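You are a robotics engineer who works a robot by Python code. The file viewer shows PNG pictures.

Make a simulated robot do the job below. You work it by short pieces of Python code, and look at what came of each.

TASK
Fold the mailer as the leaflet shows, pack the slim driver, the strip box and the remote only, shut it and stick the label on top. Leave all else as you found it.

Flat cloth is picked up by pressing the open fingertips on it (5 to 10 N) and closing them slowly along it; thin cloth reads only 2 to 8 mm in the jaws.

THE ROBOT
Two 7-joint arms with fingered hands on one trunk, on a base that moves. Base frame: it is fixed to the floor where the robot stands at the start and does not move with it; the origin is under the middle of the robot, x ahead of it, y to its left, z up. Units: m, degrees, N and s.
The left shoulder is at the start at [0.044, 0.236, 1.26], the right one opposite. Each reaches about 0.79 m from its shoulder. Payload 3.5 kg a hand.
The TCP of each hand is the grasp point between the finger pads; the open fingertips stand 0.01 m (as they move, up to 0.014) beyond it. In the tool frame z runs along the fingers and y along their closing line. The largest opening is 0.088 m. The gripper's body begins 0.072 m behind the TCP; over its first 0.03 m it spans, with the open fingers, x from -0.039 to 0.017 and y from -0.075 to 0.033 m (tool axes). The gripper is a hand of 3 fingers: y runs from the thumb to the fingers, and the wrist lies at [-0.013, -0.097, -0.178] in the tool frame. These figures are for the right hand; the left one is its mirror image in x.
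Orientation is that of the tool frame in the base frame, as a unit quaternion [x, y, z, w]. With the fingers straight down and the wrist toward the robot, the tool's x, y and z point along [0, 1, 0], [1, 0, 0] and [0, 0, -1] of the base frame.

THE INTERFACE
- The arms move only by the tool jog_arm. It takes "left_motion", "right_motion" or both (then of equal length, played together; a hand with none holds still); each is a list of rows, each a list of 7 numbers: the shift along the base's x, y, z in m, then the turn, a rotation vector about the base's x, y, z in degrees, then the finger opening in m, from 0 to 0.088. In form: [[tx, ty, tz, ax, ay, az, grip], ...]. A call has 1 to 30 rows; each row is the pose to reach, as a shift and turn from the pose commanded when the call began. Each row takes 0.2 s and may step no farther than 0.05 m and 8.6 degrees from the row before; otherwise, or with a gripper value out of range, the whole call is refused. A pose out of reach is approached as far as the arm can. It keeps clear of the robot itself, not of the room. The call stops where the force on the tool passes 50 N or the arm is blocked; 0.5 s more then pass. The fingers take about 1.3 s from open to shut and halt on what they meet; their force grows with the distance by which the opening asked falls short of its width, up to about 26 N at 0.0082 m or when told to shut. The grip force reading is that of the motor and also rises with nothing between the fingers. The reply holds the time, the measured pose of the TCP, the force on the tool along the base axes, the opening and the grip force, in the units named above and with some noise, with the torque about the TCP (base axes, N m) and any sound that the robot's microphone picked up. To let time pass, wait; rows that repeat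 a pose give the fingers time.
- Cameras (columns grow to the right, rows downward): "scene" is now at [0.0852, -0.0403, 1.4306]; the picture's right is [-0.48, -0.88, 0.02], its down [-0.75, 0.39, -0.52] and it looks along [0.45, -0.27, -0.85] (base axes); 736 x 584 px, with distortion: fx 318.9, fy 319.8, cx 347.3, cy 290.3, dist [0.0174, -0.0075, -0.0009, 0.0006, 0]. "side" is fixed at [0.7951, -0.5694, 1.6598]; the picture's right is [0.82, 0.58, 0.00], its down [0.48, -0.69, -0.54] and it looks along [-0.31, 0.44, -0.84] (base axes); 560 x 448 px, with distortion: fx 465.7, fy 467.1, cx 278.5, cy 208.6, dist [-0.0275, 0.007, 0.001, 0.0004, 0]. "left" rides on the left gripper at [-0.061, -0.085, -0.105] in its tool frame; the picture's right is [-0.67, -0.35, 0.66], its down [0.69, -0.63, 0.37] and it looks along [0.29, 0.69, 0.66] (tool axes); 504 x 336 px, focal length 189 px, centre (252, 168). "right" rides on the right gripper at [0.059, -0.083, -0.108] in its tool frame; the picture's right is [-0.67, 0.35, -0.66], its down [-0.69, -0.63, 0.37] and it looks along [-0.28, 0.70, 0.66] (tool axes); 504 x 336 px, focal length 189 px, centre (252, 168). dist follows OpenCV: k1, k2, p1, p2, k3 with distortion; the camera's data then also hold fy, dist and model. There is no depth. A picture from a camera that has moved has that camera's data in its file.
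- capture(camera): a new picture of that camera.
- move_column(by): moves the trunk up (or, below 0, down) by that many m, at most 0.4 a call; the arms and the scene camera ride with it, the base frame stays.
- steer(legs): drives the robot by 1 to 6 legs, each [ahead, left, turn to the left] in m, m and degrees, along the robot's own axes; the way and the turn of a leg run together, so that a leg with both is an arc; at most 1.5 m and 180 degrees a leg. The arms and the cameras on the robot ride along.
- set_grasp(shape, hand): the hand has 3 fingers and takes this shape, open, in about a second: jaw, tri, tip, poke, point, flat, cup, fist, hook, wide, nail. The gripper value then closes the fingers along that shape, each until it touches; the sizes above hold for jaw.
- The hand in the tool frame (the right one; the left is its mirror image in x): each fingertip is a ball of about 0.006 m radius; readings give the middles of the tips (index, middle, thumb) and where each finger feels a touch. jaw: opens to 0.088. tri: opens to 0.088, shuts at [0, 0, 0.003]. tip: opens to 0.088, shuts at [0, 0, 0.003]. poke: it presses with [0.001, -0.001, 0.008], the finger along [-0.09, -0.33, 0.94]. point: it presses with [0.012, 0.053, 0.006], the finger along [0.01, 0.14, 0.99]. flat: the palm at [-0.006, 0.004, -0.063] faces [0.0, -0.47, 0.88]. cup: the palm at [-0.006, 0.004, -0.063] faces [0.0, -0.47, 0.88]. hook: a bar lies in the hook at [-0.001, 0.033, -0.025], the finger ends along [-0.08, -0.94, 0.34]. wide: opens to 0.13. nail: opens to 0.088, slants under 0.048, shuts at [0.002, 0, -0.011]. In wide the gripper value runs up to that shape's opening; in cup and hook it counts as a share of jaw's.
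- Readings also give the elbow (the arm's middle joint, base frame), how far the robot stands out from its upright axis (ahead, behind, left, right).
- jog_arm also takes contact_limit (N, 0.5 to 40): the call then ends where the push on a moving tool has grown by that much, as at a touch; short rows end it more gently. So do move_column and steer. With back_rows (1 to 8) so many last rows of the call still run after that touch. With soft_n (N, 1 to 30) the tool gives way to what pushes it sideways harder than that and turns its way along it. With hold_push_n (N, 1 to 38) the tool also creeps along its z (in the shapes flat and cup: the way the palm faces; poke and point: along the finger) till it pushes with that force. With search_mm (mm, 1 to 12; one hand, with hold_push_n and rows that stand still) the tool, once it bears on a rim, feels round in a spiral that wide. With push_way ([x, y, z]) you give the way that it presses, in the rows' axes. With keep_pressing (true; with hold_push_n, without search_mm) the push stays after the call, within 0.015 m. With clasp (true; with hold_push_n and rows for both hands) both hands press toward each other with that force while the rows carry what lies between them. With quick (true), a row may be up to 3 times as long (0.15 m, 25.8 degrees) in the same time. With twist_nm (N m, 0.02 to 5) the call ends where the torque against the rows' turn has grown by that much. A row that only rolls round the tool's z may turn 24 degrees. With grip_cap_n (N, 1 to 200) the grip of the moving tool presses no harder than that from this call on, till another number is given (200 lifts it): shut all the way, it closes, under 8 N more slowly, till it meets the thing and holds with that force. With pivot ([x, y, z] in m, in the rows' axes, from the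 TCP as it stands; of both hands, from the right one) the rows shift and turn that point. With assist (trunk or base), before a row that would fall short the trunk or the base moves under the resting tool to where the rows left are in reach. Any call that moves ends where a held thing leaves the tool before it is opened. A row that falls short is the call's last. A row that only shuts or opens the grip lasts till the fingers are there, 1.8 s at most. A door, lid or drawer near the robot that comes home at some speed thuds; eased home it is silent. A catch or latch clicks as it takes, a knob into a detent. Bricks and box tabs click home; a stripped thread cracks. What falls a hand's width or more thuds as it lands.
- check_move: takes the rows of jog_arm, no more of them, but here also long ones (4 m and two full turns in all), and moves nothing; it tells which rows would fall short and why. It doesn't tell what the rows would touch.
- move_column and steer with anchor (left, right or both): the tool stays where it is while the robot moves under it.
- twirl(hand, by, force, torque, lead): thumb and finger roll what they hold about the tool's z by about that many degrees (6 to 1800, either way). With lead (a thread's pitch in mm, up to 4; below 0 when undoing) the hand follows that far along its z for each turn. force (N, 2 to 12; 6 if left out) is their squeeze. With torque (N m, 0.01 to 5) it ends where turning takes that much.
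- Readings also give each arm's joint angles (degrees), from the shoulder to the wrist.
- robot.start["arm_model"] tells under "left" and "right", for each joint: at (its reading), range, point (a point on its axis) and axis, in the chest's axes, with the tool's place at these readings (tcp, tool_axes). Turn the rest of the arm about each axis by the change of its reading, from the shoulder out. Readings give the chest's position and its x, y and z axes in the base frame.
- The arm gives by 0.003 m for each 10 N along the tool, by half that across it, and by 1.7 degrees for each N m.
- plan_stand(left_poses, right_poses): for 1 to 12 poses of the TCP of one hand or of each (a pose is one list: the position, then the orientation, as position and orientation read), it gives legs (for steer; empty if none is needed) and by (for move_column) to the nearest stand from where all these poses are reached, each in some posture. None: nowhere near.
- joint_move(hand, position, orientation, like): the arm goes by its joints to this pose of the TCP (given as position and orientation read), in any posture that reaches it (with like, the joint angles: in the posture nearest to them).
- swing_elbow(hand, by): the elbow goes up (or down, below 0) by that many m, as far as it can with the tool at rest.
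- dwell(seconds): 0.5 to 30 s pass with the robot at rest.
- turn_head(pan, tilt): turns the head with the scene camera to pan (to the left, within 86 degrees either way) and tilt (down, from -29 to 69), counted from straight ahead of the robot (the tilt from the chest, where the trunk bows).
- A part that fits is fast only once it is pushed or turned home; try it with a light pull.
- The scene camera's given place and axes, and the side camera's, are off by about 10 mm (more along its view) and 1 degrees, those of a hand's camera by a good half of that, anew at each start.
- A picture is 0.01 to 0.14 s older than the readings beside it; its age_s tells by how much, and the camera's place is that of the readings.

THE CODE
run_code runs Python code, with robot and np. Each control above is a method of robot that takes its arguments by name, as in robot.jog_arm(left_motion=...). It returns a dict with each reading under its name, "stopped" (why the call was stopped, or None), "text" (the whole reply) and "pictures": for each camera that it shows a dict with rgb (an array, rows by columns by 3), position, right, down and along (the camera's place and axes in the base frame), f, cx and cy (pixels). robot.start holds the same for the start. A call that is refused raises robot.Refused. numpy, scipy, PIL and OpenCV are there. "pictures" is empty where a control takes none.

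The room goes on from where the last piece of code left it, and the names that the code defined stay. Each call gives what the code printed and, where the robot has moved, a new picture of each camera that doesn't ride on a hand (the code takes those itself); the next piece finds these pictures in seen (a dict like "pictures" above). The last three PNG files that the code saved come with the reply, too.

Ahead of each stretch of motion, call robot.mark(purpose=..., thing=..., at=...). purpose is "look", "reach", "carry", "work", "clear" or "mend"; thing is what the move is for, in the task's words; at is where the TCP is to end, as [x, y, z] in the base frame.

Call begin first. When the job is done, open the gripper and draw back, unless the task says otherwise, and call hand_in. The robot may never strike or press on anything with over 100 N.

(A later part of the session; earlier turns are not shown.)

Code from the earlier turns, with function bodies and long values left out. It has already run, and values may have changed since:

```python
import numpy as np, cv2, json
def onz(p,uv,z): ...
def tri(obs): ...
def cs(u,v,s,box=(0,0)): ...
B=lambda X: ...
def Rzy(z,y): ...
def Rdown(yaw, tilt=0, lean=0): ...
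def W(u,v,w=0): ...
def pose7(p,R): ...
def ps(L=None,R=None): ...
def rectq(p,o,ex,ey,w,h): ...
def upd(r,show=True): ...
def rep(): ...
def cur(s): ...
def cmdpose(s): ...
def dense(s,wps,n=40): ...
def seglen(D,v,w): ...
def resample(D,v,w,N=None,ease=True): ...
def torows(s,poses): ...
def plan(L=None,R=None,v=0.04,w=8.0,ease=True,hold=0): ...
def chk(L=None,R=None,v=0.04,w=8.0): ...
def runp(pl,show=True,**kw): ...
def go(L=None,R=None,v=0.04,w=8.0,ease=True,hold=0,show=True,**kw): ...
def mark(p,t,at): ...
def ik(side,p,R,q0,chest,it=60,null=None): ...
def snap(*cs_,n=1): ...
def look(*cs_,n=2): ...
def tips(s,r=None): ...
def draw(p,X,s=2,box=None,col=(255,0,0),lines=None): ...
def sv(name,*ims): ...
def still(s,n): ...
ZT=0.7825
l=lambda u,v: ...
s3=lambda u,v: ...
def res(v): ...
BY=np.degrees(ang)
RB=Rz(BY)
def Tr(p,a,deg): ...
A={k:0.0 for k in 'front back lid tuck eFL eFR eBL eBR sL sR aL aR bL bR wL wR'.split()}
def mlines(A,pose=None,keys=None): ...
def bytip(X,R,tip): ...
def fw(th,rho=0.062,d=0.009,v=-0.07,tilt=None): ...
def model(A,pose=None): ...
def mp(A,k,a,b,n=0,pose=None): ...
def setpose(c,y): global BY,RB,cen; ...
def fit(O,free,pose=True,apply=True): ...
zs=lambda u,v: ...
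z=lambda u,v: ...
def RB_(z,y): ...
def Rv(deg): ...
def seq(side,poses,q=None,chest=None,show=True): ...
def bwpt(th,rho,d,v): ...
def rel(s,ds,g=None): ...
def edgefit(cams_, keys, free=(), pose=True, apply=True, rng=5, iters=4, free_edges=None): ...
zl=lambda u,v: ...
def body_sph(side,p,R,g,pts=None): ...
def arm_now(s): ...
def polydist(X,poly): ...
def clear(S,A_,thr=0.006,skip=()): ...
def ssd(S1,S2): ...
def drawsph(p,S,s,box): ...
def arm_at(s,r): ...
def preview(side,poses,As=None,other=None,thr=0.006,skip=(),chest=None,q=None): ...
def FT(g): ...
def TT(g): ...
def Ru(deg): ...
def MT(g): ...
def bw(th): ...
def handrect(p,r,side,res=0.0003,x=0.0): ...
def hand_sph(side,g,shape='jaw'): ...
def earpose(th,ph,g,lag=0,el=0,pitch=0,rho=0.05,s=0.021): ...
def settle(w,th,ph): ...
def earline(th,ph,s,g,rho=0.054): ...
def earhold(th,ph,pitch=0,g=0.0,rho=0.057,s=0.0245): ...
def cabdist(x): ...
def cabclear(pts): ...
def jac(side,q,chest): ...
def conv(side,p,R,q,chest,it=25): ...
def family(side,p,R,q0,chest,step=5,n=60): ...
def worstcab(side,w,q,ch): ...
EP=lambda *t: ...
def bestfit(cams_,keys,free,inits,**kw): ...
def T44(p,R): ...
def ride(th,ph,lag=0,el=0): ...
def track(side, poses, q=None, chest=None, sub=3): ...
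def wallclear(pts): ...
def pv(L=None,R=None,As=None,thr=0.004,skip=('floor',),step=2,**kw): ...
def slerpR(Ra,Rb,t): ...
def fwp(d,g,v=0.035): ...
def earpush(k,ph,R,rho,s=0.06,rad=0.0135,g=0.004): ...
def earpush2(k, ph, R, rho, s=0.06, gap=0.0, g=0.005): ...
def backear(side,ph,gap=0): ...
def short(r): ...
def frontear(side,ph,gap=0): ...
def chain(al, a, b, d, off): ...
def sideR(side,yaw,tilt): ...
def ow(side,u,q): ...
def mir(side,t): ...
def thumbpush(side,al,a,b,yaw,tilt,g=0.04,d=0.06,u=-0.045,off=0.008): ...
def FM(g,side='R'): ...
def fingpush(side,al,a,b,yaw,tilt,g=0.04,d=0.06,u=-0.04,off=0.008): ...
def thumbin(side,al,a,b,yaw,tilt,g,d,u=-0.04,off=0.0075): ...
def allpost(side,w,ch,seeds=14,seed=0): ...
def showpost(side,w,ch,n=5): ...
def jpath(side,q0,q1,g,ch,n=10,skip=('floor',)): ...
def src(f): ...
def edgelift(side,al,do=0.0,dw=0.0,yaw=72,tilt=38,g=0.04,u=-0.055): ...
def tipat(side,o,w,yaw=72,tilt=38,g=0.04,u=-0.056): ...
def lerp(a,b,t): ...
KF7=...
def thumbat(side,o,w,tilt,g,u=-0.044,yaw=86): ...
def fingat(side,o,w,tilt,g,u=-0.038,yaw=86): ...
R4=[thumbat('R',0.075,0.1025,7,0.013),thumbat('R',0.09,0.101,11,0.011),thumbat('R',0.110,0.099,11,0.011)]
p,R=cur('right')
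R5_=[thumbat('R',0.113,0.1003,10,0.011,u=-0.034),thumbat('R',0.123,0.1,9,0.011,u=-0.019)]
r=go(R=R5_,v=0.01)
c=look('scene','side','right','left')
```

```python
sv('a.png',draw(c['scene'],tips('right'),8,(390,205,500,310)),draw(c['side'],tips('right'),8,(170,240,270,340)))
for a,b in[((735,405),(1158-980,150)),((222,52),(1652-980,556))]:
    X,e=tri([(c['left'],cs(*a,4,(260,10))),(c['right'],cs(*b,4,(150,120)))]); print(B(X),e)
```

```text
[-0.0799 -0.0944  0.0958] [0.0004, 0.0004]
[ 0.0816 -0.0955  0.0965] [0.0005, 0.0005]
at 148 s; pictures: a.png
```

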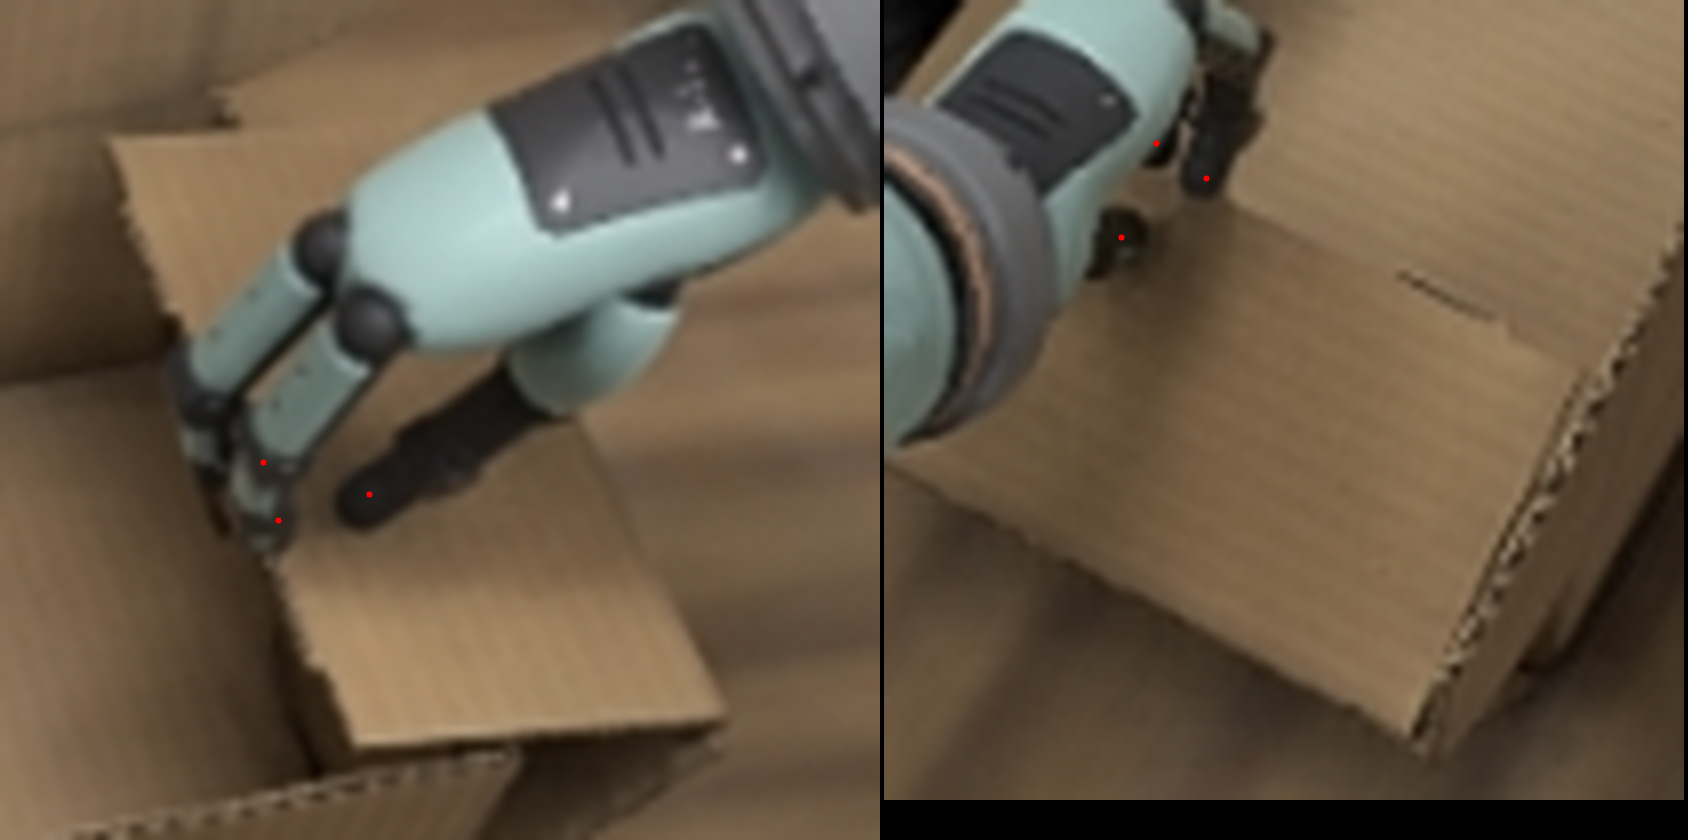

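```python
def hat(side,tip,u,o,w,yaw,tilt,lean,g):
    m=1 if side=='R' else -1
    R=Rdown(BY+m*yaw,tilt,m*lean); t={'T':TT(g),'M':mir(side,MT(g)),'I':mir(side,FT(g)),'F':FM(g,side)}[tip]
    return (bytip(ow(side,u,(o,w)),R,t),R,g)
def showt(side,wps):
    for p,R,g in wps: print([tuple(B(p+R@t).round(4)) for t in(mir(side,FT(g)),mir(side,MT(g)),TT(g))].__repr__().replace('np.float64',''),round(g,3))
R6=[hat('R','T',-0.0254,0.100,0.1026,74,12,4,0.008),hat('R','T',-0.0254,0.083,0.1026,58,12,8,0.006),hat('R','T',-0.0254,0.071,0.102,46,8,10,0.006)]
showt('R',R6)
p,R,g=R6[-1]; m_=B(p+R@MT(g)); print(m_)
R7=[hat('R','M',m_[0],-m_[1],0.1012,46,-6,10,0.010),hat('R','M',m_[0],-m_[1],0.1012,54,-9,9,0.025)]
showt('R',R7)
_=pv(R=R6+R7,skip=('floor','sR','aR','bR'),v=0.015,w=7,step=2)
```

```text
[((-0.0246), (-0.0791), (0.1072)), ((-0.0111), (-0.0826), (0.1057)), ((-0.0254), (-0.1), (0.1026))] 0.008
[((-0.0199), (-0.0648), (0.1071)), ((-0.0079), (-0.0717), (0.1047)), ((-0.0254), (-0.083), (0.1026))] 0.006
[((-0.0161), (-0.0542), (0.1054)), ((-0.0059), (-0.0634), (0.1025)), ((-0.0254), (-0.071), (0.102))] 0.006
[-0.0059 -0.0634  0.1025]
[((-0.0156), (-0.0537), (0.1041)), ((-0.0059), (-0.0634), (0.1012)), ((-0.0278), (-0.0735), (0.1057))] 0.01
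[((-0.0168), (-0.055), (0.1039)), ((-0.0059), (-0.0634), (0.1012)), ((-0.0345), (-0.0879), (0.1092))] 0.025
1 | r [ 48  89 -57 118 -62  44 108] el[ 0.29 -0.65  1.14]  cab 0.133 {} 
3 | r [ 50  91 -62 123 -69  30 133] el[ 0.28 -0.65  1.15]  cab 0.136 {} 
5 | r [  31   82  -37  128 -107   41  172] el[ 0.27 -0.65  1.09]  cab 0.096 {} 
7 | r [  36   73  -33  126 -120   70  172] el[ 0.3  -0.63  1.06]  cab 0.085 {} 
9 | r [  42   74  -37  123 -116   75  161] el[ 0.31 -0.63  1.07]  cab 0.102 {}
at 148 s; pictures: none, as the robot has not moved
```

```python
print([j['range'] for j in robot.start['arm_model']['right']['joints']] if 'joints' in robot.start['arm_model']['right'] else robot.start['arm_model']['right'].keys())
for yaw,lean,o in[(55,7,0.071),(55,7,0.085),(50,7,0.095)]:
    print('---',yaw,lean,o)
    R6=[hat('R','T',-0.0254,0.1154+(o-0.1154)*0.5,0.1026,70,11,3,0.007),hat('R','T',-0.0254,o,0.102,yaw,7,lean,0.005)]
    p,R,g=R6[-1]; m_=B(p+R@MT(g))
    R7=[hat('R','M',m_[0],-m_[1],0.1012,yaw,-4,lean,0.009),hat('R','M',m_[0],-m_[1]-0.002,0.1012,yaw+10,-6,lean,0.025)]
    showt('R',R6[-1:]+R7)
    _=pv(R=R6+R7,skip=('floor','sR','aR','bR'),v=0.015,w=7,step=2)
```

```text
dict_keys(['at', 'range', 'point', 'axis', 'slides', 'tcp', 'tool_axes'])
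--- 55 7 0.071
[((-0.0193), (-0.0537), (0.1047)), ((-0.0078), (-0.0614), (0.1025)), ((-0.0254), (-0.071), (0.102))] 0.005
[((-0.0191), (-0.0533), (0.1034)), ((-0.0078), (-0.0614), (0.1012)), ((-0.0275), (-0.074), (0.1044))] 0.009
[((-0.0203), (-0.0533), (0.1034)), ((-0.0078), (-0.0594), (0.1012)), ((-0.0315), (-0.0892), (0.107))] 0.025
1 | r [ 49  90 -58 119 -65  42 110] el[ 0.29 -0.65  1.14]  cab 0.134 {} 
3 | r [ 54  90 -64 125 -78  32 140] el[ 0.29 -0.65  1.15]  cab 0.138 {} 
5 | r [ 61  87 -69 127 -99  38 168] el[ 0.31 -0.64  1.15]  cab 0.141 {} 
7 | r [ 67  84 -71 124 -97  51 157] el[ 0.33 -0.63  1.15]  cab 0.144 {} 
8 | r [ 67  84 -71 123 -95  52 152] el[ 0.33 -0.62  1.15]  cab 0.145 {} 
--- 55 7 0.085
[((-0.0193), (-0.0677), (0.1047)), ((-0.0078), (-0.0754), (0.1025)), ((-0.0254), (-0.085), (0.102))] 0.005
[((-0.0191), (-0.0673), (0.1034)), ((-0.0078), (-0.0754), (0.1012)), ((-0.0275), (-0.088), (0.1044))] 0.009
[((-0.0203), (-0.0673), (0.1034)), ((-0.0078), (-0.0734), (0.1012)), ((-0.0315), (-0.1032), (0.107))] 0.025
1 | r [ 48  90 -58 119 -64  43 108] el[ 0.29 -0.65  1.15]  cab 0.134 {} 
3 | r [ 52  91 -63 124 -74  32 136] el[ 0.29 -0.65  1.15]  cab 0.139 {} 
5 | r [ 60  90 -68 126 -95  37 163] el[ 0.3  -0.64  1.16]  cab 0.142 {} 
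7 | r [ 65  86 -70 123 -94  50 153] el[ 0.32 -0.63  1.16]  cab 0.145 {} 
8 | r [ 66  86 -70 122 -92  52 148] el[ 0.32 -0.63  1.16]  cab 0.145 {} 
--- 50 7 0.095
[((-0.0178), (-0.0783), (0.1047)), ((-0.0071), (-0.0869), (0.1025)), ((-0.0254), (-0.095), (0.102))] 0.005
[((-0.0176), (-0.0779), (0.1034)), ((-0.0071), (-0.0869), (0.1012)), ((-0.0278), (-0.0978), (0.1044))] 0.009
[((-0.0189), (-0.0778), (0.1034)), ((-0.0071), (-0.0849), (0.1012)), ((-0.0332), (-0.1126), (0.107))] 0.025
1 | r [ 48  90 -58 118 -63  44 107] el[ 0.28 -0.65  1.15]  cab 0.135 {} 
3 | r [ 50  93 -61 123 -70  32 130] el[ 0.28 -0.65  1.16]  cab 0.139 {} 
5 | r [ 55  93 -67 128 -92  27 165] el[ 0.28 -0.65  1.17]  cab 0.143 {} 
7 | r [  63   89  -69  126 -101   45  170] el[ 0.31 -0.64  1.16]  cab 0.145 {} 
9 | r [ 64  88 -69 123 -93  50 153] el[ 0.31 -0.64  1.16]  cab 0.145 {}
at 148 s; pictures: none, as the robot has not moved
```

```python
yaw,lean,o=54,7,0.080
R6=[hat('R','T',-0.0254,0.1154+(o-0.1154)*0.5,0.1026,70,11,3,0.007),hat('R','T',-0.0254,o,0.102,yaw,7,lean,0.005)]
p,R,g=R6[-1]; m_=B(p+R@MT(g))
R7=[hat('R','M',m_[0],-m_[1],0.1012,yaw,-4,lean,0.010),hat('R','M',m_[0],-m_[1]-0.002,0.1012,yaw+6,-6,lean,0.022)]
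mark('work','right roll flap of the mailer',R7[-1][0])
r=go(R=R6+R7,v=0.012,w=6); short(r)
c=look('scene','side','right','left')
print(B(tips('right')))
sv('b.png',draw(c['left'],tips('right'),4,(260,10,504,190)),draw(c['right'],None,3,(120,100,400,336)))
```

```text
t 150.9 stopped: None
  l p [ 0.3944 -0.2105  0.8389] box [-0.086   0.0352  0.0564] F [0.3, -2.1, 3.2] M [-0.02, -0.08, -0.01] w 0.0047 gf 25.9 
     q [45.7, 19.6, -64.4, 123.3, 46.2, -100.9, 136.9] el [0.2707, 0.1626, 0.9063]
  r p [ 0.4698 -0.3171  0.8902] box [-0.025  -0.0803  0.1077] F [0.0, -0.7, 0.3] M [0.01, 0.02, -0.01] w 0.025 gf 0.1 
     q [65.8, 85.9, -69.4, 125.0, -98.0, 51.2, 159.3] el [0.3165, -0.6313, 1.1591]
  > left_touch: [[-0.0036, 0.0028, 0.0031], [0.0079, 0.0032, 0.0032], [-0.0019, 0.0003, -0.0002]]
  > right_touch: [-, [-0.0126, 0.0203, 0.0093], -]
  > right joints allow a turn about the tool's z of: [10.0, -340.0]
  > stops so far: 1
[[-0.0221 -0.0632  0.1038]
 [-0.0081 -0.0666  0.1013]
 [-0.0343 -0.0961  0.1085]]
at 151 s; pictures: scene, side, b.png
```

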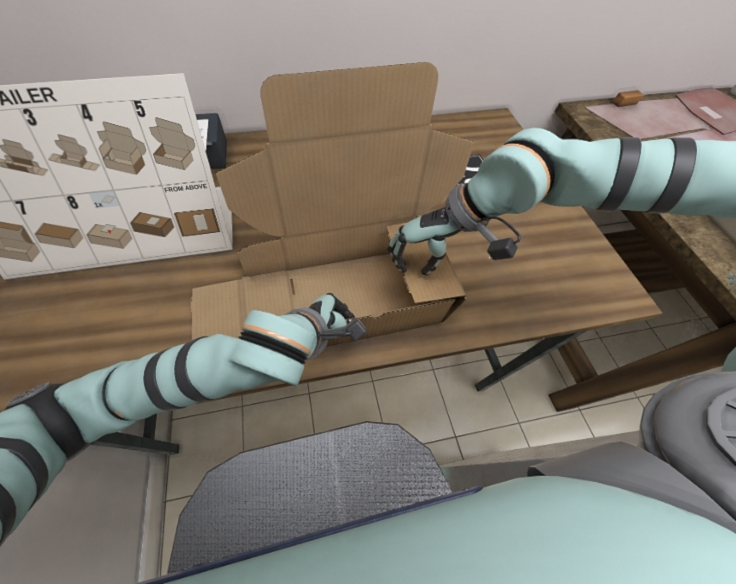

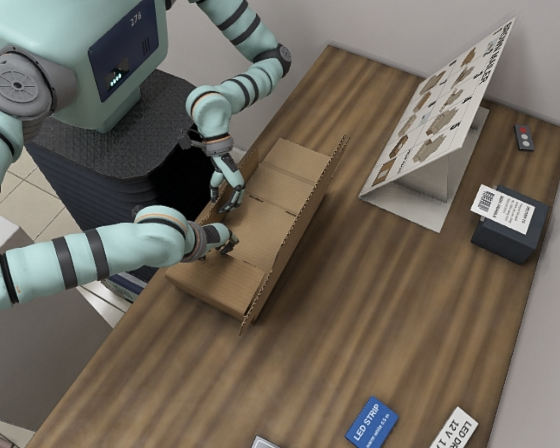

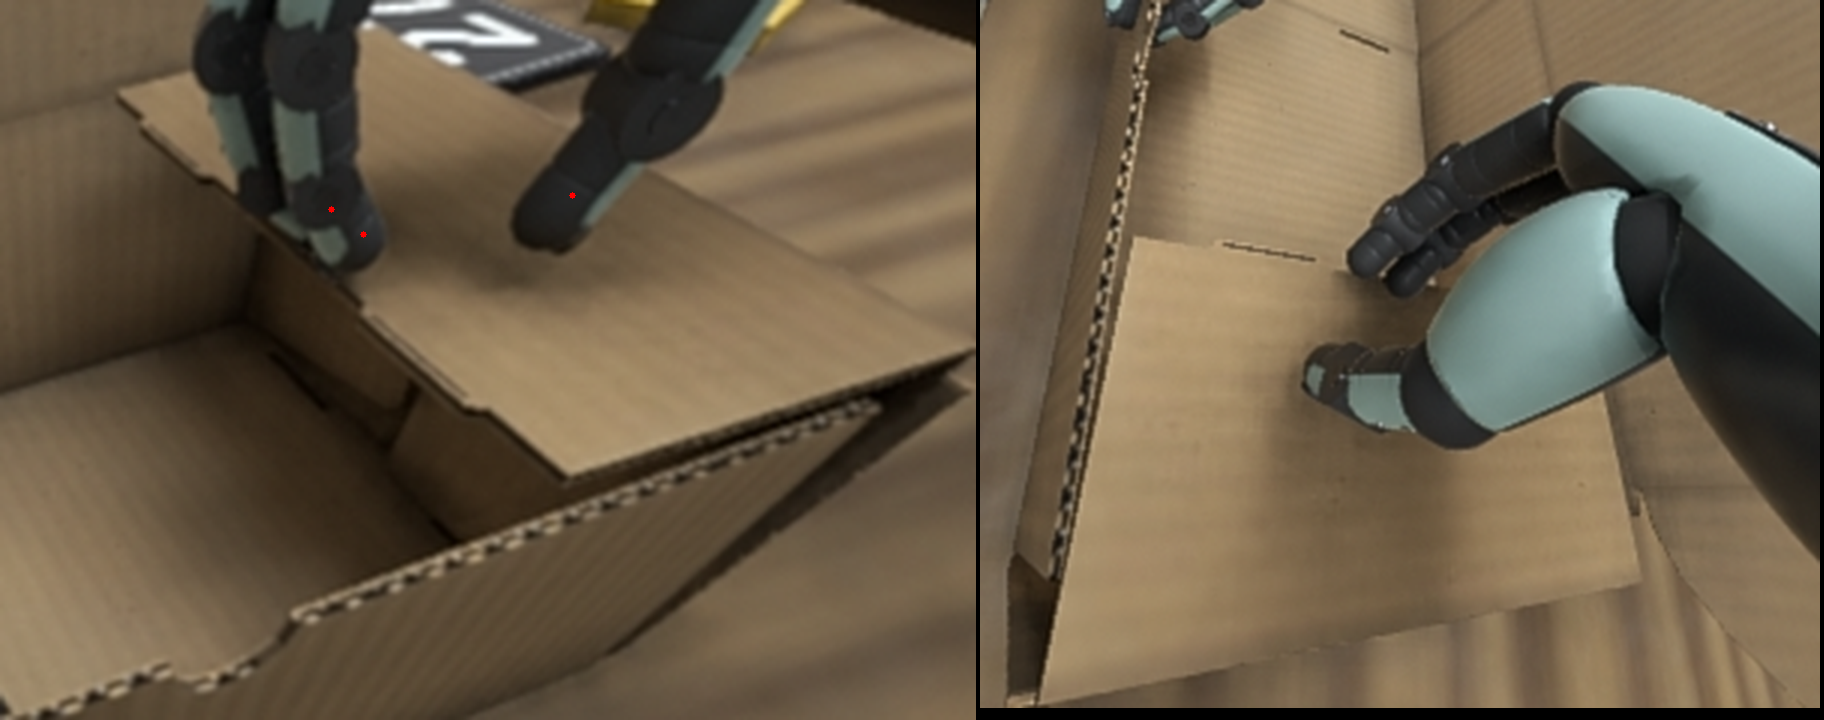

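```python
for a,b in[((568,476),(1135-980,238)),((972,352),(1040-980,703))]:
    X,e=tri([(c['left'],cs(*a,4,(260,10))),(c['right'],cs(*b,3,(120,100)))]); print(B(X),e)
print(B(onz(c['left'],cs(120,95,4,(260,10)),ZT+0.095)))
p,R=cur('right'); print(B(p+R@np.array([-0.0126, 0.0203, 0.0093])))
def ft(side,F,T,u=-0.02,yaw=86,lean=0):
    d=np.array(T)-np.array(F); sp=np.linalg.norm(d); g=float(np.clip((sp-0.013)/0.086*0.088,0.0,0.088))
    tilt=np.degrees(np.arctan2(-d[1],d[0]))
    return hat(side,'F',u,F[0],F[1],yaw,tilt,lean,g)
```

```text
[-0.0799 -0.0633  0.0931] [0.0006, 0.0006]
[-0.0819 -0.1521  0.0886] [0.0001, 0.0001]
[[ 0.0749 -0.0612  0.095 ]]
[-0.0057 -0.0695  0.0948]
at 151 s; pictures: none, as the robot has not moved
```

```python
uM=-0.0081
Ra=[hat('R','M',uM,0.0668,0.1013,75,-4,4,0.058),hat('R','M',uM,0.067,0.1013,90,-1,0,0.088),ft('R',(0.067,0.100),(0.164,0.080),u=uM-0.007,yaw=90),ft('R',(0.068,0.096),(0.143,0.074),u=uM-0.007,yaw=90)]
FTS=[((0.072,0.083),(0.141,0.066)),((0.077,0.069),(0.141,0.056)),((0.085,0.058),(0.141,0.048)),((0.096,0.05),(0.141,0.043)),((0.107,0.045),(0.141,0.040)),((0.116,0.043),(0.141,0.039))]
Rb=[ft('R',F,T,u=uM-0.007,yaw=90) for F,T in FTS]
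showt('R',Ra+Rb)
A.update(sR=90,aR=90,bR=90)
_=pv(R=Ra+Rb,skip=('floor','bR'),v=0.012,w=6,step=2)
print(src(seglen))
```

```text
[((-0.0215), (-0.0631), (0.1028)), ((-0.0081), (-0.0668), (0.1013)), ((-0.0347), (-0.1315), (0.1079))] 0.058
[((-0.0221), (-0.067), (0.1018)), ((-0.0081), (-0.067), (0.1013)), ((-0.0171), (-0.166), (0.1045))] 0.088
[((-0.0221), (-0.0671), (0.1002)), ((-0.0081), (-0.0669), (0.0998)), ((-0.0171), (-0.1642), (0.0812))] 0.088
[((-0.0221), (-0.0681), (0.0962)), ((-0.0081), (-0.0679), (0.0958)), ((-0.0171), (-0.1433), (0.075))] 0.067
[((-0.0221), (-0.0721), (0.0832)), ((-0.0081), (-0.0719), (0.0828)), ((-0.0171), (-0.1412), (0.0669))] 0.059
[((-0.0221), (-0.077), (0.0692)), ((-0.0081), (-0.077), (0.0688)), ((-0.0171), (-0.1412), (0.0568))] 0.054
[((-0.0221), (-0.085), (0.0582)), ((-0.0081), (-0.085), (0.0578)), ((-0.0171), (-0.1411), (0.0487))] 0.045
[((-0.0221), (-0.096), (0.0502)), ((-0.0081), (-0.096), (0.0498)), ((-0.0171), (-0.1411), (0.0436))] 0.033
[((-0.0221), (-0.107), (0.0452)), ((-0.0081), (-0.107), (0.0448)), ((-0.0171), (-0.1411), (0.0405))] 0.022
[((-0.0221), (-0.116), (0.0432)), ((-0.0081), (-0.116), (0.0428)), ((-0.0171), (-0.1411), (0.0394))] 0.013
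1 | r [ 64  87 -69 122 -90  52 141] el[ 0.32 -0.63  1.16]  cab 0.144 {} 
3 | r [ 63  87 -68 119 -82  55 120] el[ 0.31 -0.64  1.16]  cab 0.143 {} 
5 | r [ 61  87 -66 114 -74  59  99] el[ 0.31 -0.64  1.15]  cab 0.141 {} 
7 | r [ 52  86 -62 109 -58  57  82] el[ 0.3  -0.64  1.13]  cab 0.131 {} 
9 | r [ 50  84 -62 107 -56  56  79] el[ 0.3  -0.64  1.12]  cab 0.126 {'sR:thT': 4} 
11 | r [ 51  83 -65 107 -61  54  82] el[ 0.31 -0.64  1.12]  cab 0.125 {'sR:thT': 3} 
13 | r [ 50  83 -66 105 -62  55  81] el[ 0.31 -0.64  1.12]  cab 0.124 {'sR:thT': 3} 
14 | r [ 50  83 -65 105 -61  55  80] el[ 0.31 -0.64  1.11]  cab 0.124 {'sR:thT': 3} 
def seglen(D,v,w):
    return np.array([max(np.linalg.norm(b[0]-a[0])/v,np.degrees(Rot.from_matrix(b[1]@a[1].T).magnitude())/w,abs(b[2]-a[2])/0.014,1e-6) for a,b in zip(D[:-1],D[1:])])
at 151 s; pictures: none, as the robot has not moved
```

```python
mark('work','right roll flap of the mailer',Rb[1][0])
r=go(R=Ra+Rb[:2],v=0.011,w=6); short(r)
c=look('scene','side','right','left')
print(B(tips('right')))
sv('b.png',draw(c['left'],tips('right'),4,(260,10,504,190)),draw(c['right'],None,3,(120,100,400,336)))
```

```text
t 153.8 stopped: None
  l p [ 0.3944 -0.2108  0.8389] box [-0.086   0.0349  0.0564] F [1.0, -0.4, 2.3] M [0.05, -0.09, -0.02] w 0.0049 gf 26.0 
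     q [45.7, 19.6, -64.5, 123.3, 46.1, -100.9, 136.9] el [0.2707, 0.1626, 0.9063]
  r p [ 0.4822 -0.3434  0.848 ] box [-0.0161 -0.108   0.0655] F [-0.2, -0.6, 0.3] M [0.08, -0.05, -0.01] w 0.0684 gf 5.3 
     q [49.9, 83.1, -62.7, 107.9, -60.2, 54.6, 82.9] el [0.3056, -0.6412, 1.118]
  > left_touch: [[-0.0048, 0.0025, 0.0016], [0.0126, 0.0063, 0.0052], [-0.0016, 0.0, 0.0]]
  > right_touch: [[0.0049, 0.0324, 0.0068], -, [-0.0005, -0.0344, 0.0037]]
  > right joints allow a turn about the tool's z of: [30.0, -230.0]
  > stops so far: 1
[[-0.021  -0.0729  0.0684]
 [-0.007  -0.0713  0.069 ]
 [-0.0156 -0.146   0.0543]]
at 154 s; pictures: scene, side, b.png
```

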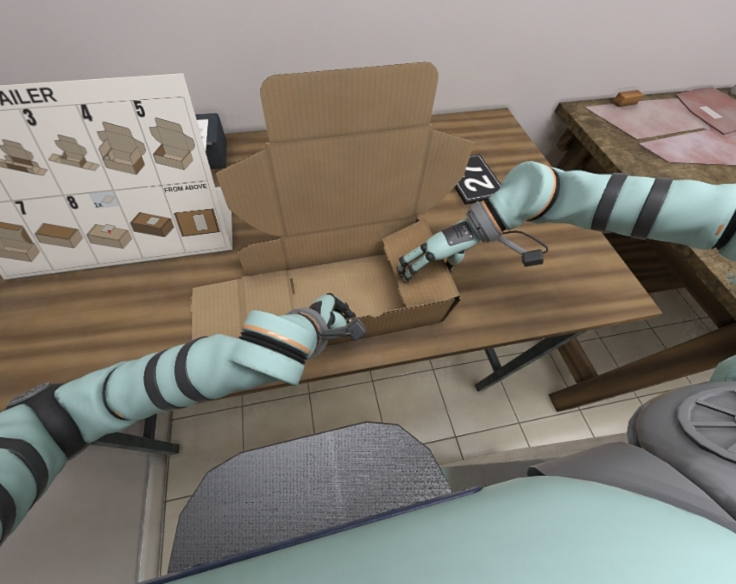

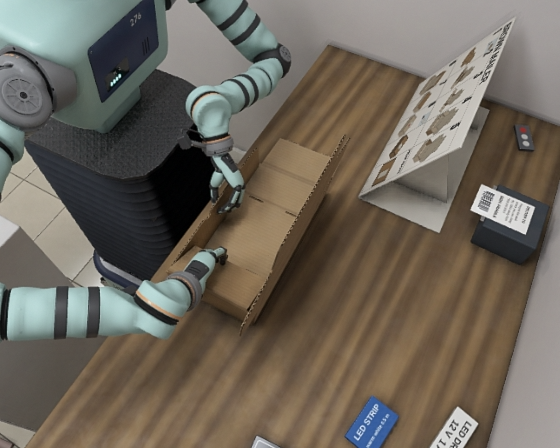

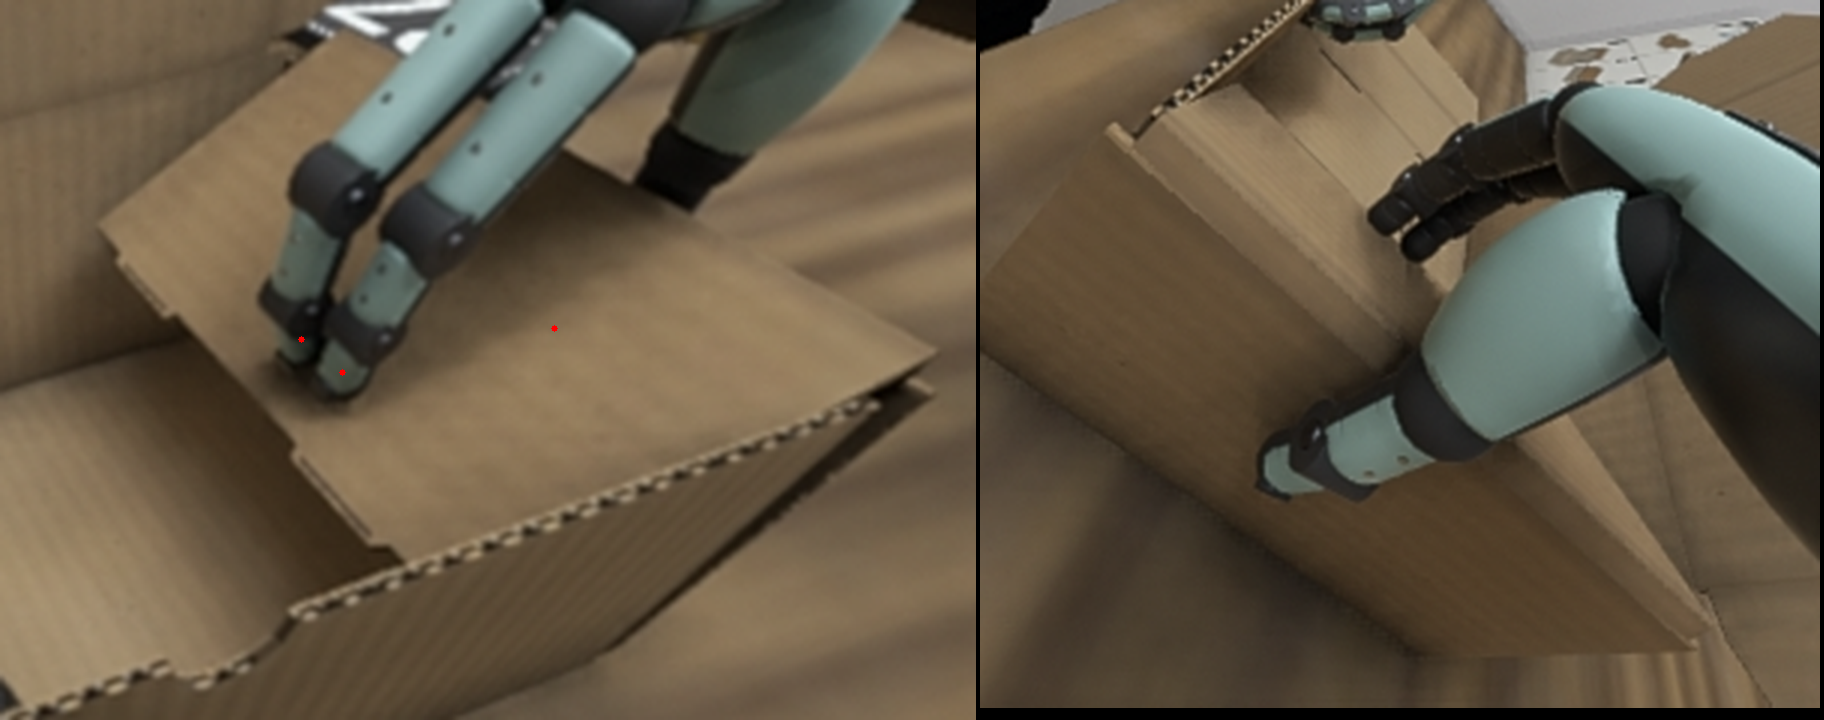

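```python
last=Rb[-1]; sq=(last[0]+RB@np.array([0,-0.001,0]),last[1],0.0)
mark('work','right roll flap of the mailer',sq[0])
r=go(R=Rb[2:]+[sq],v=0.008,w=6,hold=4); short(r)
print(r['text'][-900:])
c=look('scene','side','right','left')
print(B(tips('right')))
sv('b.png',draw(c['left'],tips('right'),4,(260,10,504,190)),draw(c['right'],None,3,(120,100,400,336)))
```

```text
t 157.5 stopped: None
  l p [ 0.3936 -0.2084  0.8395] box [-0.0865  0.0374  0.057 ] F [1.2, 0.7, 2.9] M [0.03, -0.11, 0.03] w 0.005 gf 26.1 
     q [45.7, 19.7, -64.4, 123.4, 46.3, -101.1, 137.0] el [0.2707, 0.1626, 0.9063]
  r p [ 0.4842 -0.3648  0.8254] box [-0.0169 -0.1295  0.0429] F [0.7, -2.2, 0.5] M [-0.06, 0.01, 0.0] w 0.0125 gf 22.9 
     q [49.2, 83.2, -64.4, 105.8, -62.8, 54.6, 81.8] el [0.3044, -0.6392, 1.112]
  > left_mean force: [0.41, -1.47, 3.11]
  > left_touch: [[-0.0046, 0.0032, 0.0017], [0.0104, 0.0043, 0.0038], [-0.0016, 0.0, 0.0001]]
  > right_mean force: [-0.71, 0.82, -0.07]
  > right_touch: [[0.0044, 0.0067, 0.0029], [-0.0088, 0.0072, 0.0033], [-0.0001, -0.0077, 0.001]]
  > right joints allow a turn about the tool's z of: [30.0, -220.0]
  > stops so far: 1
-0.3648, 0.8254]
right_orientation: [-0.063, 0.995, 0.073, -0.005]
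right_force: [0.7, -2.2, 0.5]
right_mean force: [-0.71, 0.82, -0.07]
right_moment: [-0.06, 0.01, 0.0]
right_width: 0.0125
right_gripper_force: 22.9
right_shape: jaw
right_fingertips: [[0.0038, 0.0102, 0.0033], [-0.0086, 0.0109, 0.0028], [0.0002, -0.011, 0.001]]
right_touch: [[0.0044, 0.0067, 0.0029], [-0.0088, 0.0072, 0.0033], [-0.0001, -0.0077, 0.001]]
right_joint angles: [49.2, 83.2, -64.4, 105.8, -62.8, 54.6, 81.8]
right_elbow: [0.3044, -0.6392, 1.112]
right joints allow a turn about the tool's z of: [30.0, -220.0]
trunk travel left (down, up): [-0.215, 0.239]
robot x, y, heading: [0.0473, -0.1571, 7.6]
stands out: [0.464, 0.25, 0.351, 0.586]
chest position: [0.0662, -0.1534, 1.1375]
chest axes: [[0.9788, 0.1344, -0.1543], [-0.1358, 0.9907, 0.0015], [0.1531, 0.0194, 0.988]]
head pan, tilt: [-14.1, 52.0]
stops so far: 1
[[-0.0207 -0.1189  0.0411]
 [-0.0083 -0.1183  0.0417]
 [-0.0172 -0.1402  0.0403]]
at 158 s; pictures: scene, side, b.png
```

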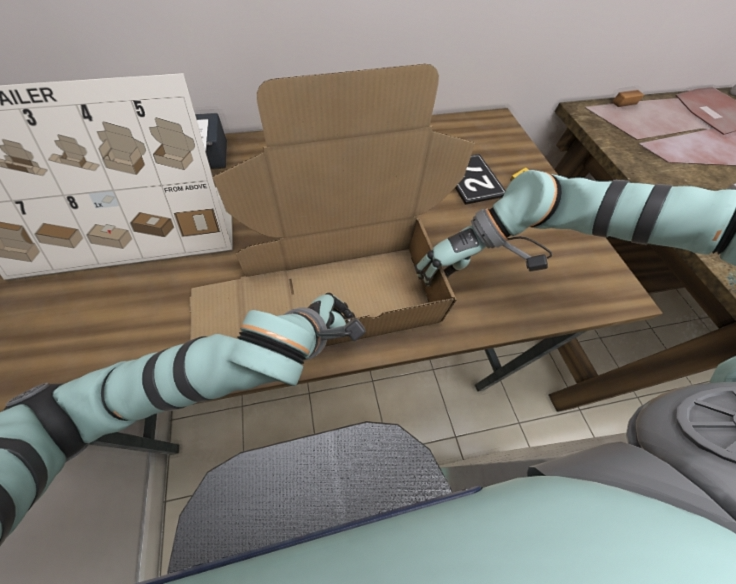

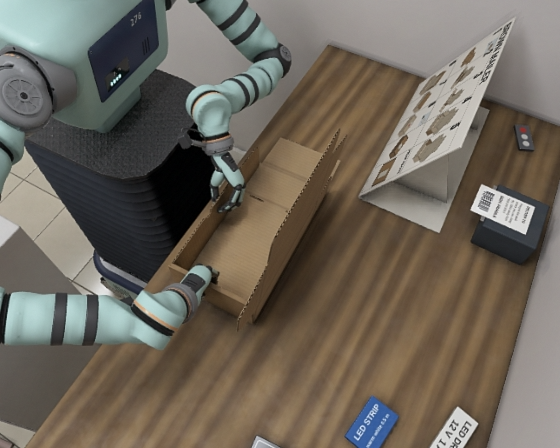

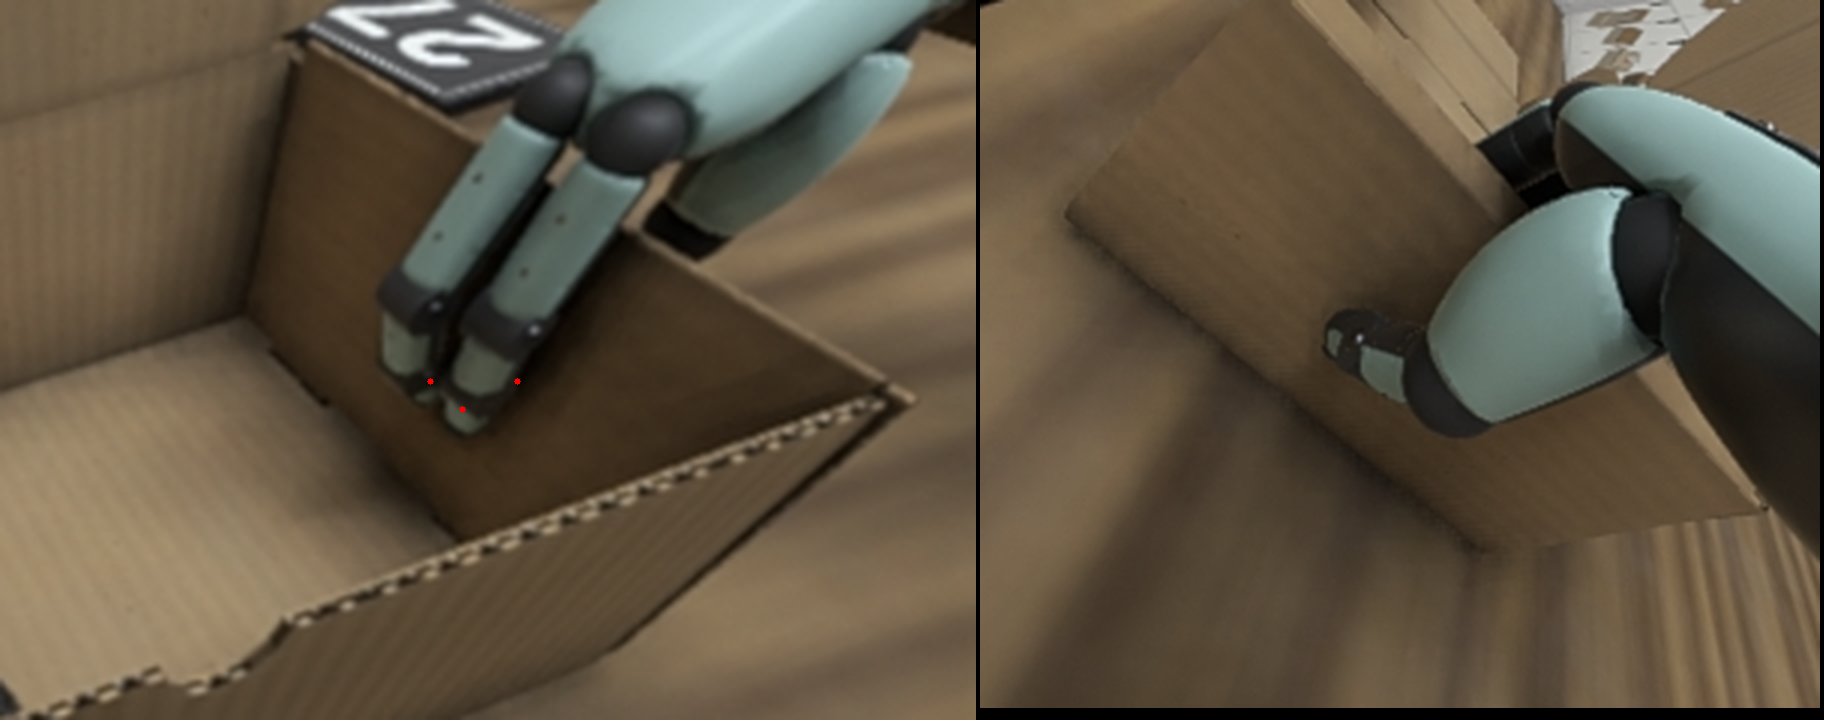

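```python
print(r['text'][:1200]); print([k for k in r])
c=look('scene','side','right','left',n=4)
sv('a.png',draw(c['left'],None,10,(310,70,400,160)),draw(c['scene'],None,10,(395,215,470,330)))
sv('b.png',draw(c['side'],None,8,(160,240,270,340)),draw(c['right'],None,2))
```

```text
time_s: 157.5
left_position: [0.3936, -0.2084, 0.8395]
left_orientation: [0.592, 0.741, -0.27, 0.165]
left_force: [1.2, 0.7, 2.9]
left_mean force: [0.41, -1.47, 3.11]
left_moment: [0.03, -0.11, 0.03]
left_width: 0.005
left_gripper_force: 26.1
left_shape: jaw
left_fingertips: [[-0.0056, 0.0059, 0.003], [0.0085, 0.0078, 0.0027], [-0.0006, -0.003, -0.0005]]
left_touch: [[-0.0046, 0.0032, 0.0017], [0.0104, 0.0043, 0.0038], [-0.0016, 0.0, 0.0001]]
left_joint angles: [45.7, 19.7, -64.4, 123.4, 46.3, -101.1, 137.0]
left_elbow: [0.2707, 0.1626, 0.9063]
right_position: [0.4842, -0.3648, 0.8254]
right_orientation: [-0.063, 0.995, 0.073, -0.005]
right_force: [0.7, -2.2, 0.5]
right_mean force: [-0.71, 0.82, -0.07]
right_moment: [-0.06, 0.01, 0.0]
right_width: 0.0125
right_gripper_force: 22.9
right_shape: jaw
right_fingertips: [[0.0038, 0.0102, 0.0033], [-0.0086, 0.0109, 0.0028], [0.0002, -0.011, 0.001]]
right_touch: [[0.0044, 0.0067, 0.0029], [-0.0088, 0.0072, 0.0033], [-0.0001, -0.0077, 0.001]]
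right_joint angles: [49.2, 83.2, -64.4, 105.8, -62.8, 54.6, 81.8]
right_elbow: [0.3044, -0.6392, 1.112]
right joints allow a turn about the tool's z of: [30.0, -220.0]
trunk travel left (down, up): [-0
['stopped', 'text', 'time_s', 'left_position', 'left_orientation', 'left_force', 'left_mean force', 'left_moment', 'left_width', 'left_gripper_force', 'left_shape', 'left_fingertips', 'left_touch', 'left_joint angles', 'left_elbow', 'right_position', 'right_orientation', 'right_force', 'right_mean force', 'right_moment', 'right_width', 'right_gripper_force', 'right_shape', 'right_fingertips', 'right_touch', 'right_joint angles', 'right_elbow', "right joints allow a turn about the tool's z of", 'trunk travel left (down, up)', 'robot x, y, heading', 'stands out', 'chest position', 'chest axes', 'head pan, tilt', 'stops so far', 'pictures']
at 158 s; pictures: a.png, b.png
```

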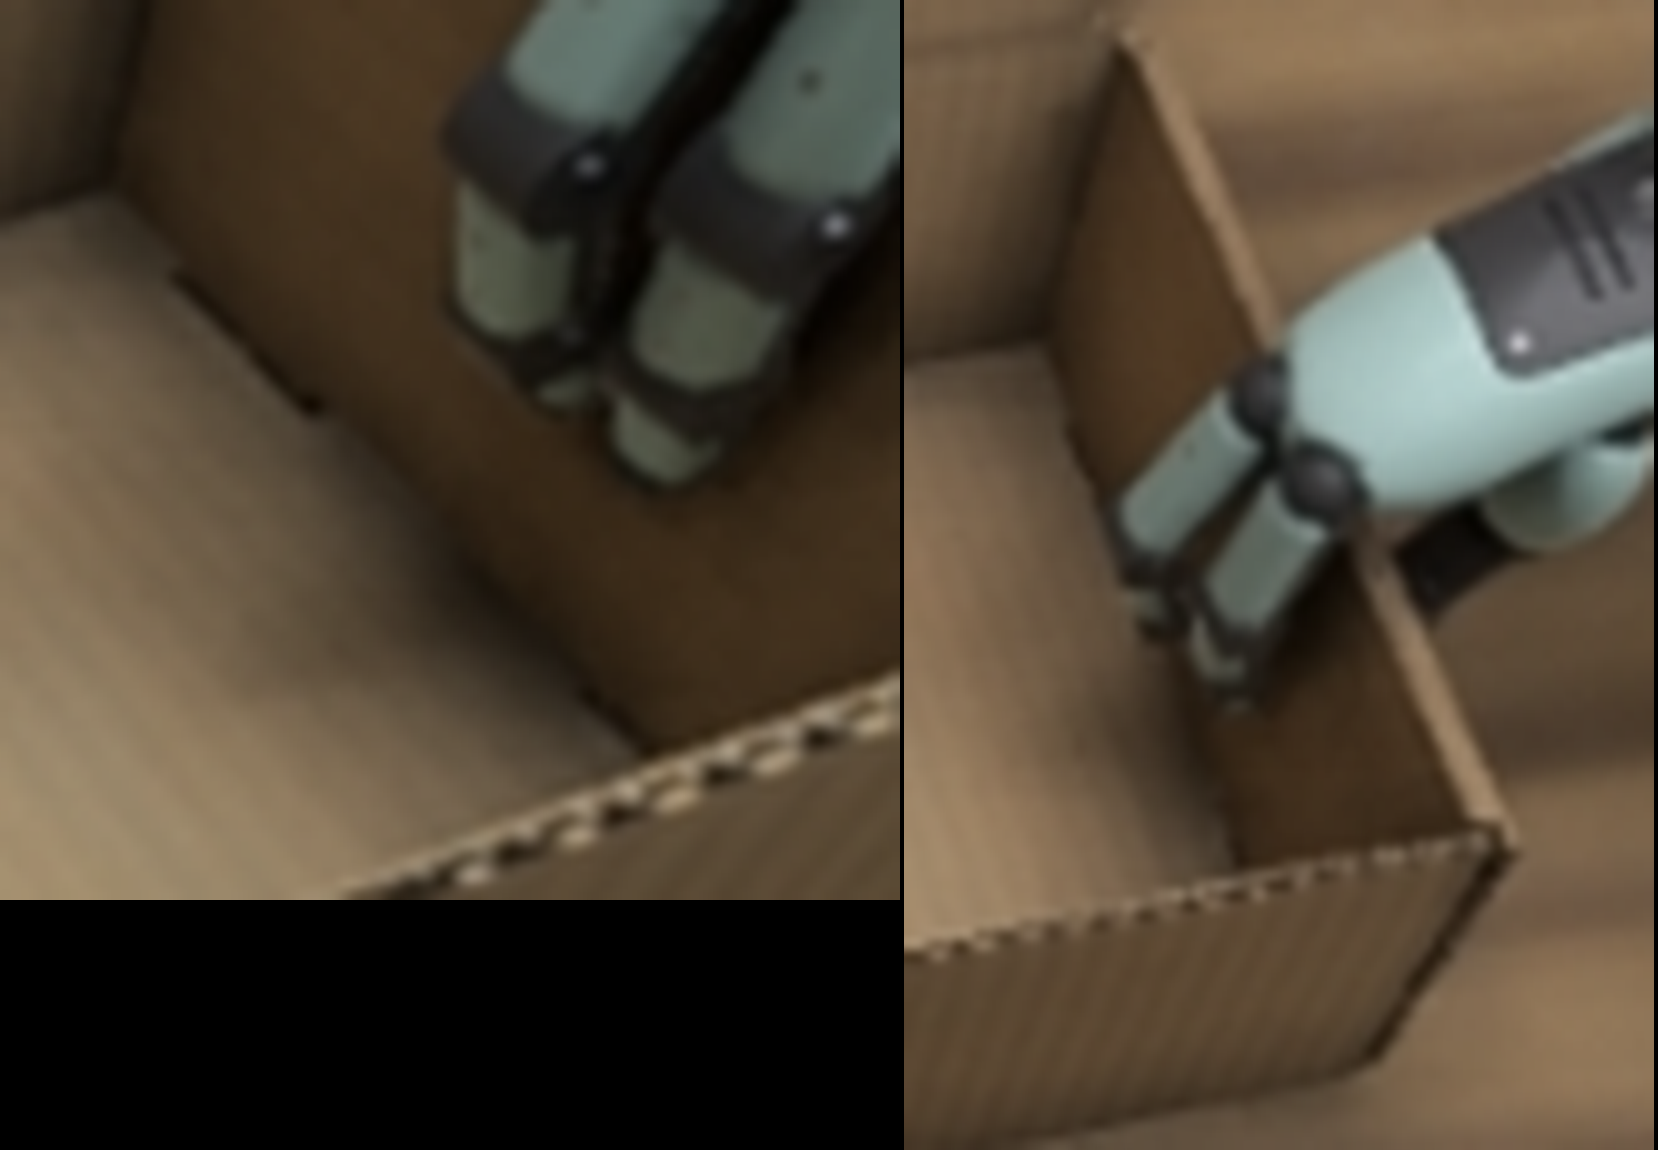

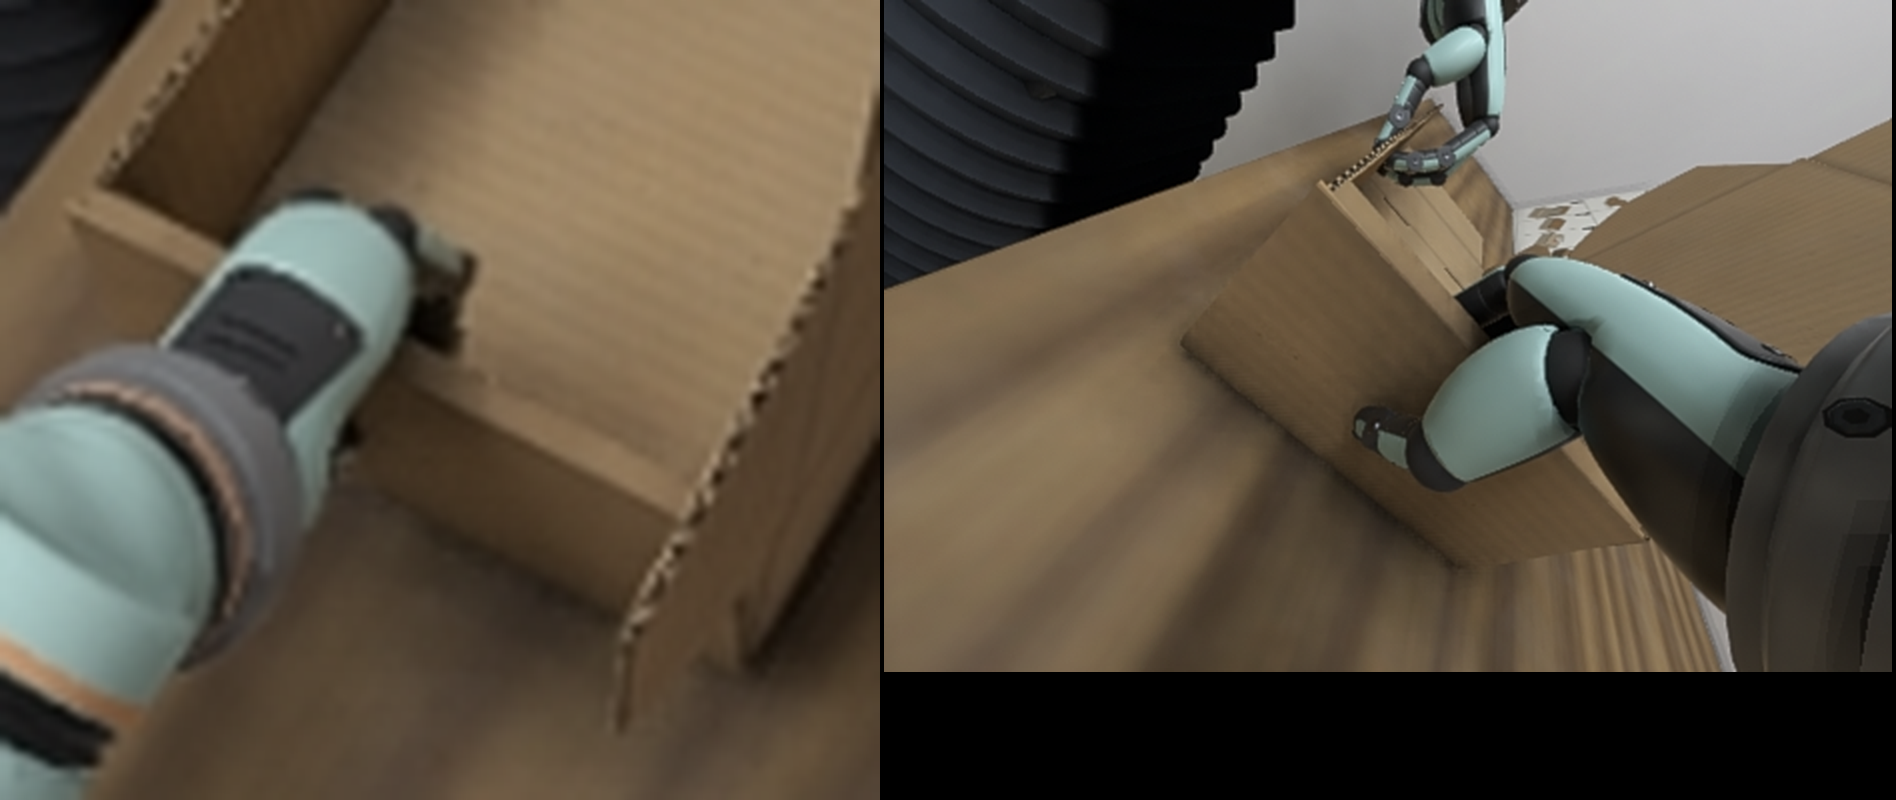

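```python
A.update(sR=87,aR=90,bR=90,back=85)
KF8={'bL':[0,1,2],'tuck':[0,1,2,3,4,5,6],'wL':[1,2,3,4,5],'wR':[1,2,3,4,5],'eBL':[1,2,3],'front':[1],'sR':[0,1,2]}
bestfit([c['scene'],c['side'],c['left'],c['right']],KF8,('front','back','sR'),[dict(back=b,sR=s) for b in(84,87,90) for s in(85,89)],rng=3)
print(B(tips('right')),B(tips('left')))
sv('a.png',draw(c['right'],tips('right'),4,(130,60,400,300),lines=mlines(A,keys=('sR','aR','front'))),draw(c['scene'],tips('right'),7,(390,205,480,335),lines=mlines(A,keys=('sR','aR','front','bR','back'))))
```

```text
edgefit cen [ 0.4846 -0.2311  0.7825] yaw 7.33 {'front': 93.4, 'back': 84.1, 'sR': 87.4} n 457 med 0.47
[[-0.0212 -0.1219  0.0411]
 [-0.0088 -0.1213  0.0417]
 [-0.0176 -0.1433  0.0403]] [[-0.0812  0.028   0.0566]
 [-0.0813  0.0397  0.0484]
 [-0.0901  0.0339  0.0584]]
at 158 s; pictures: a.png
```

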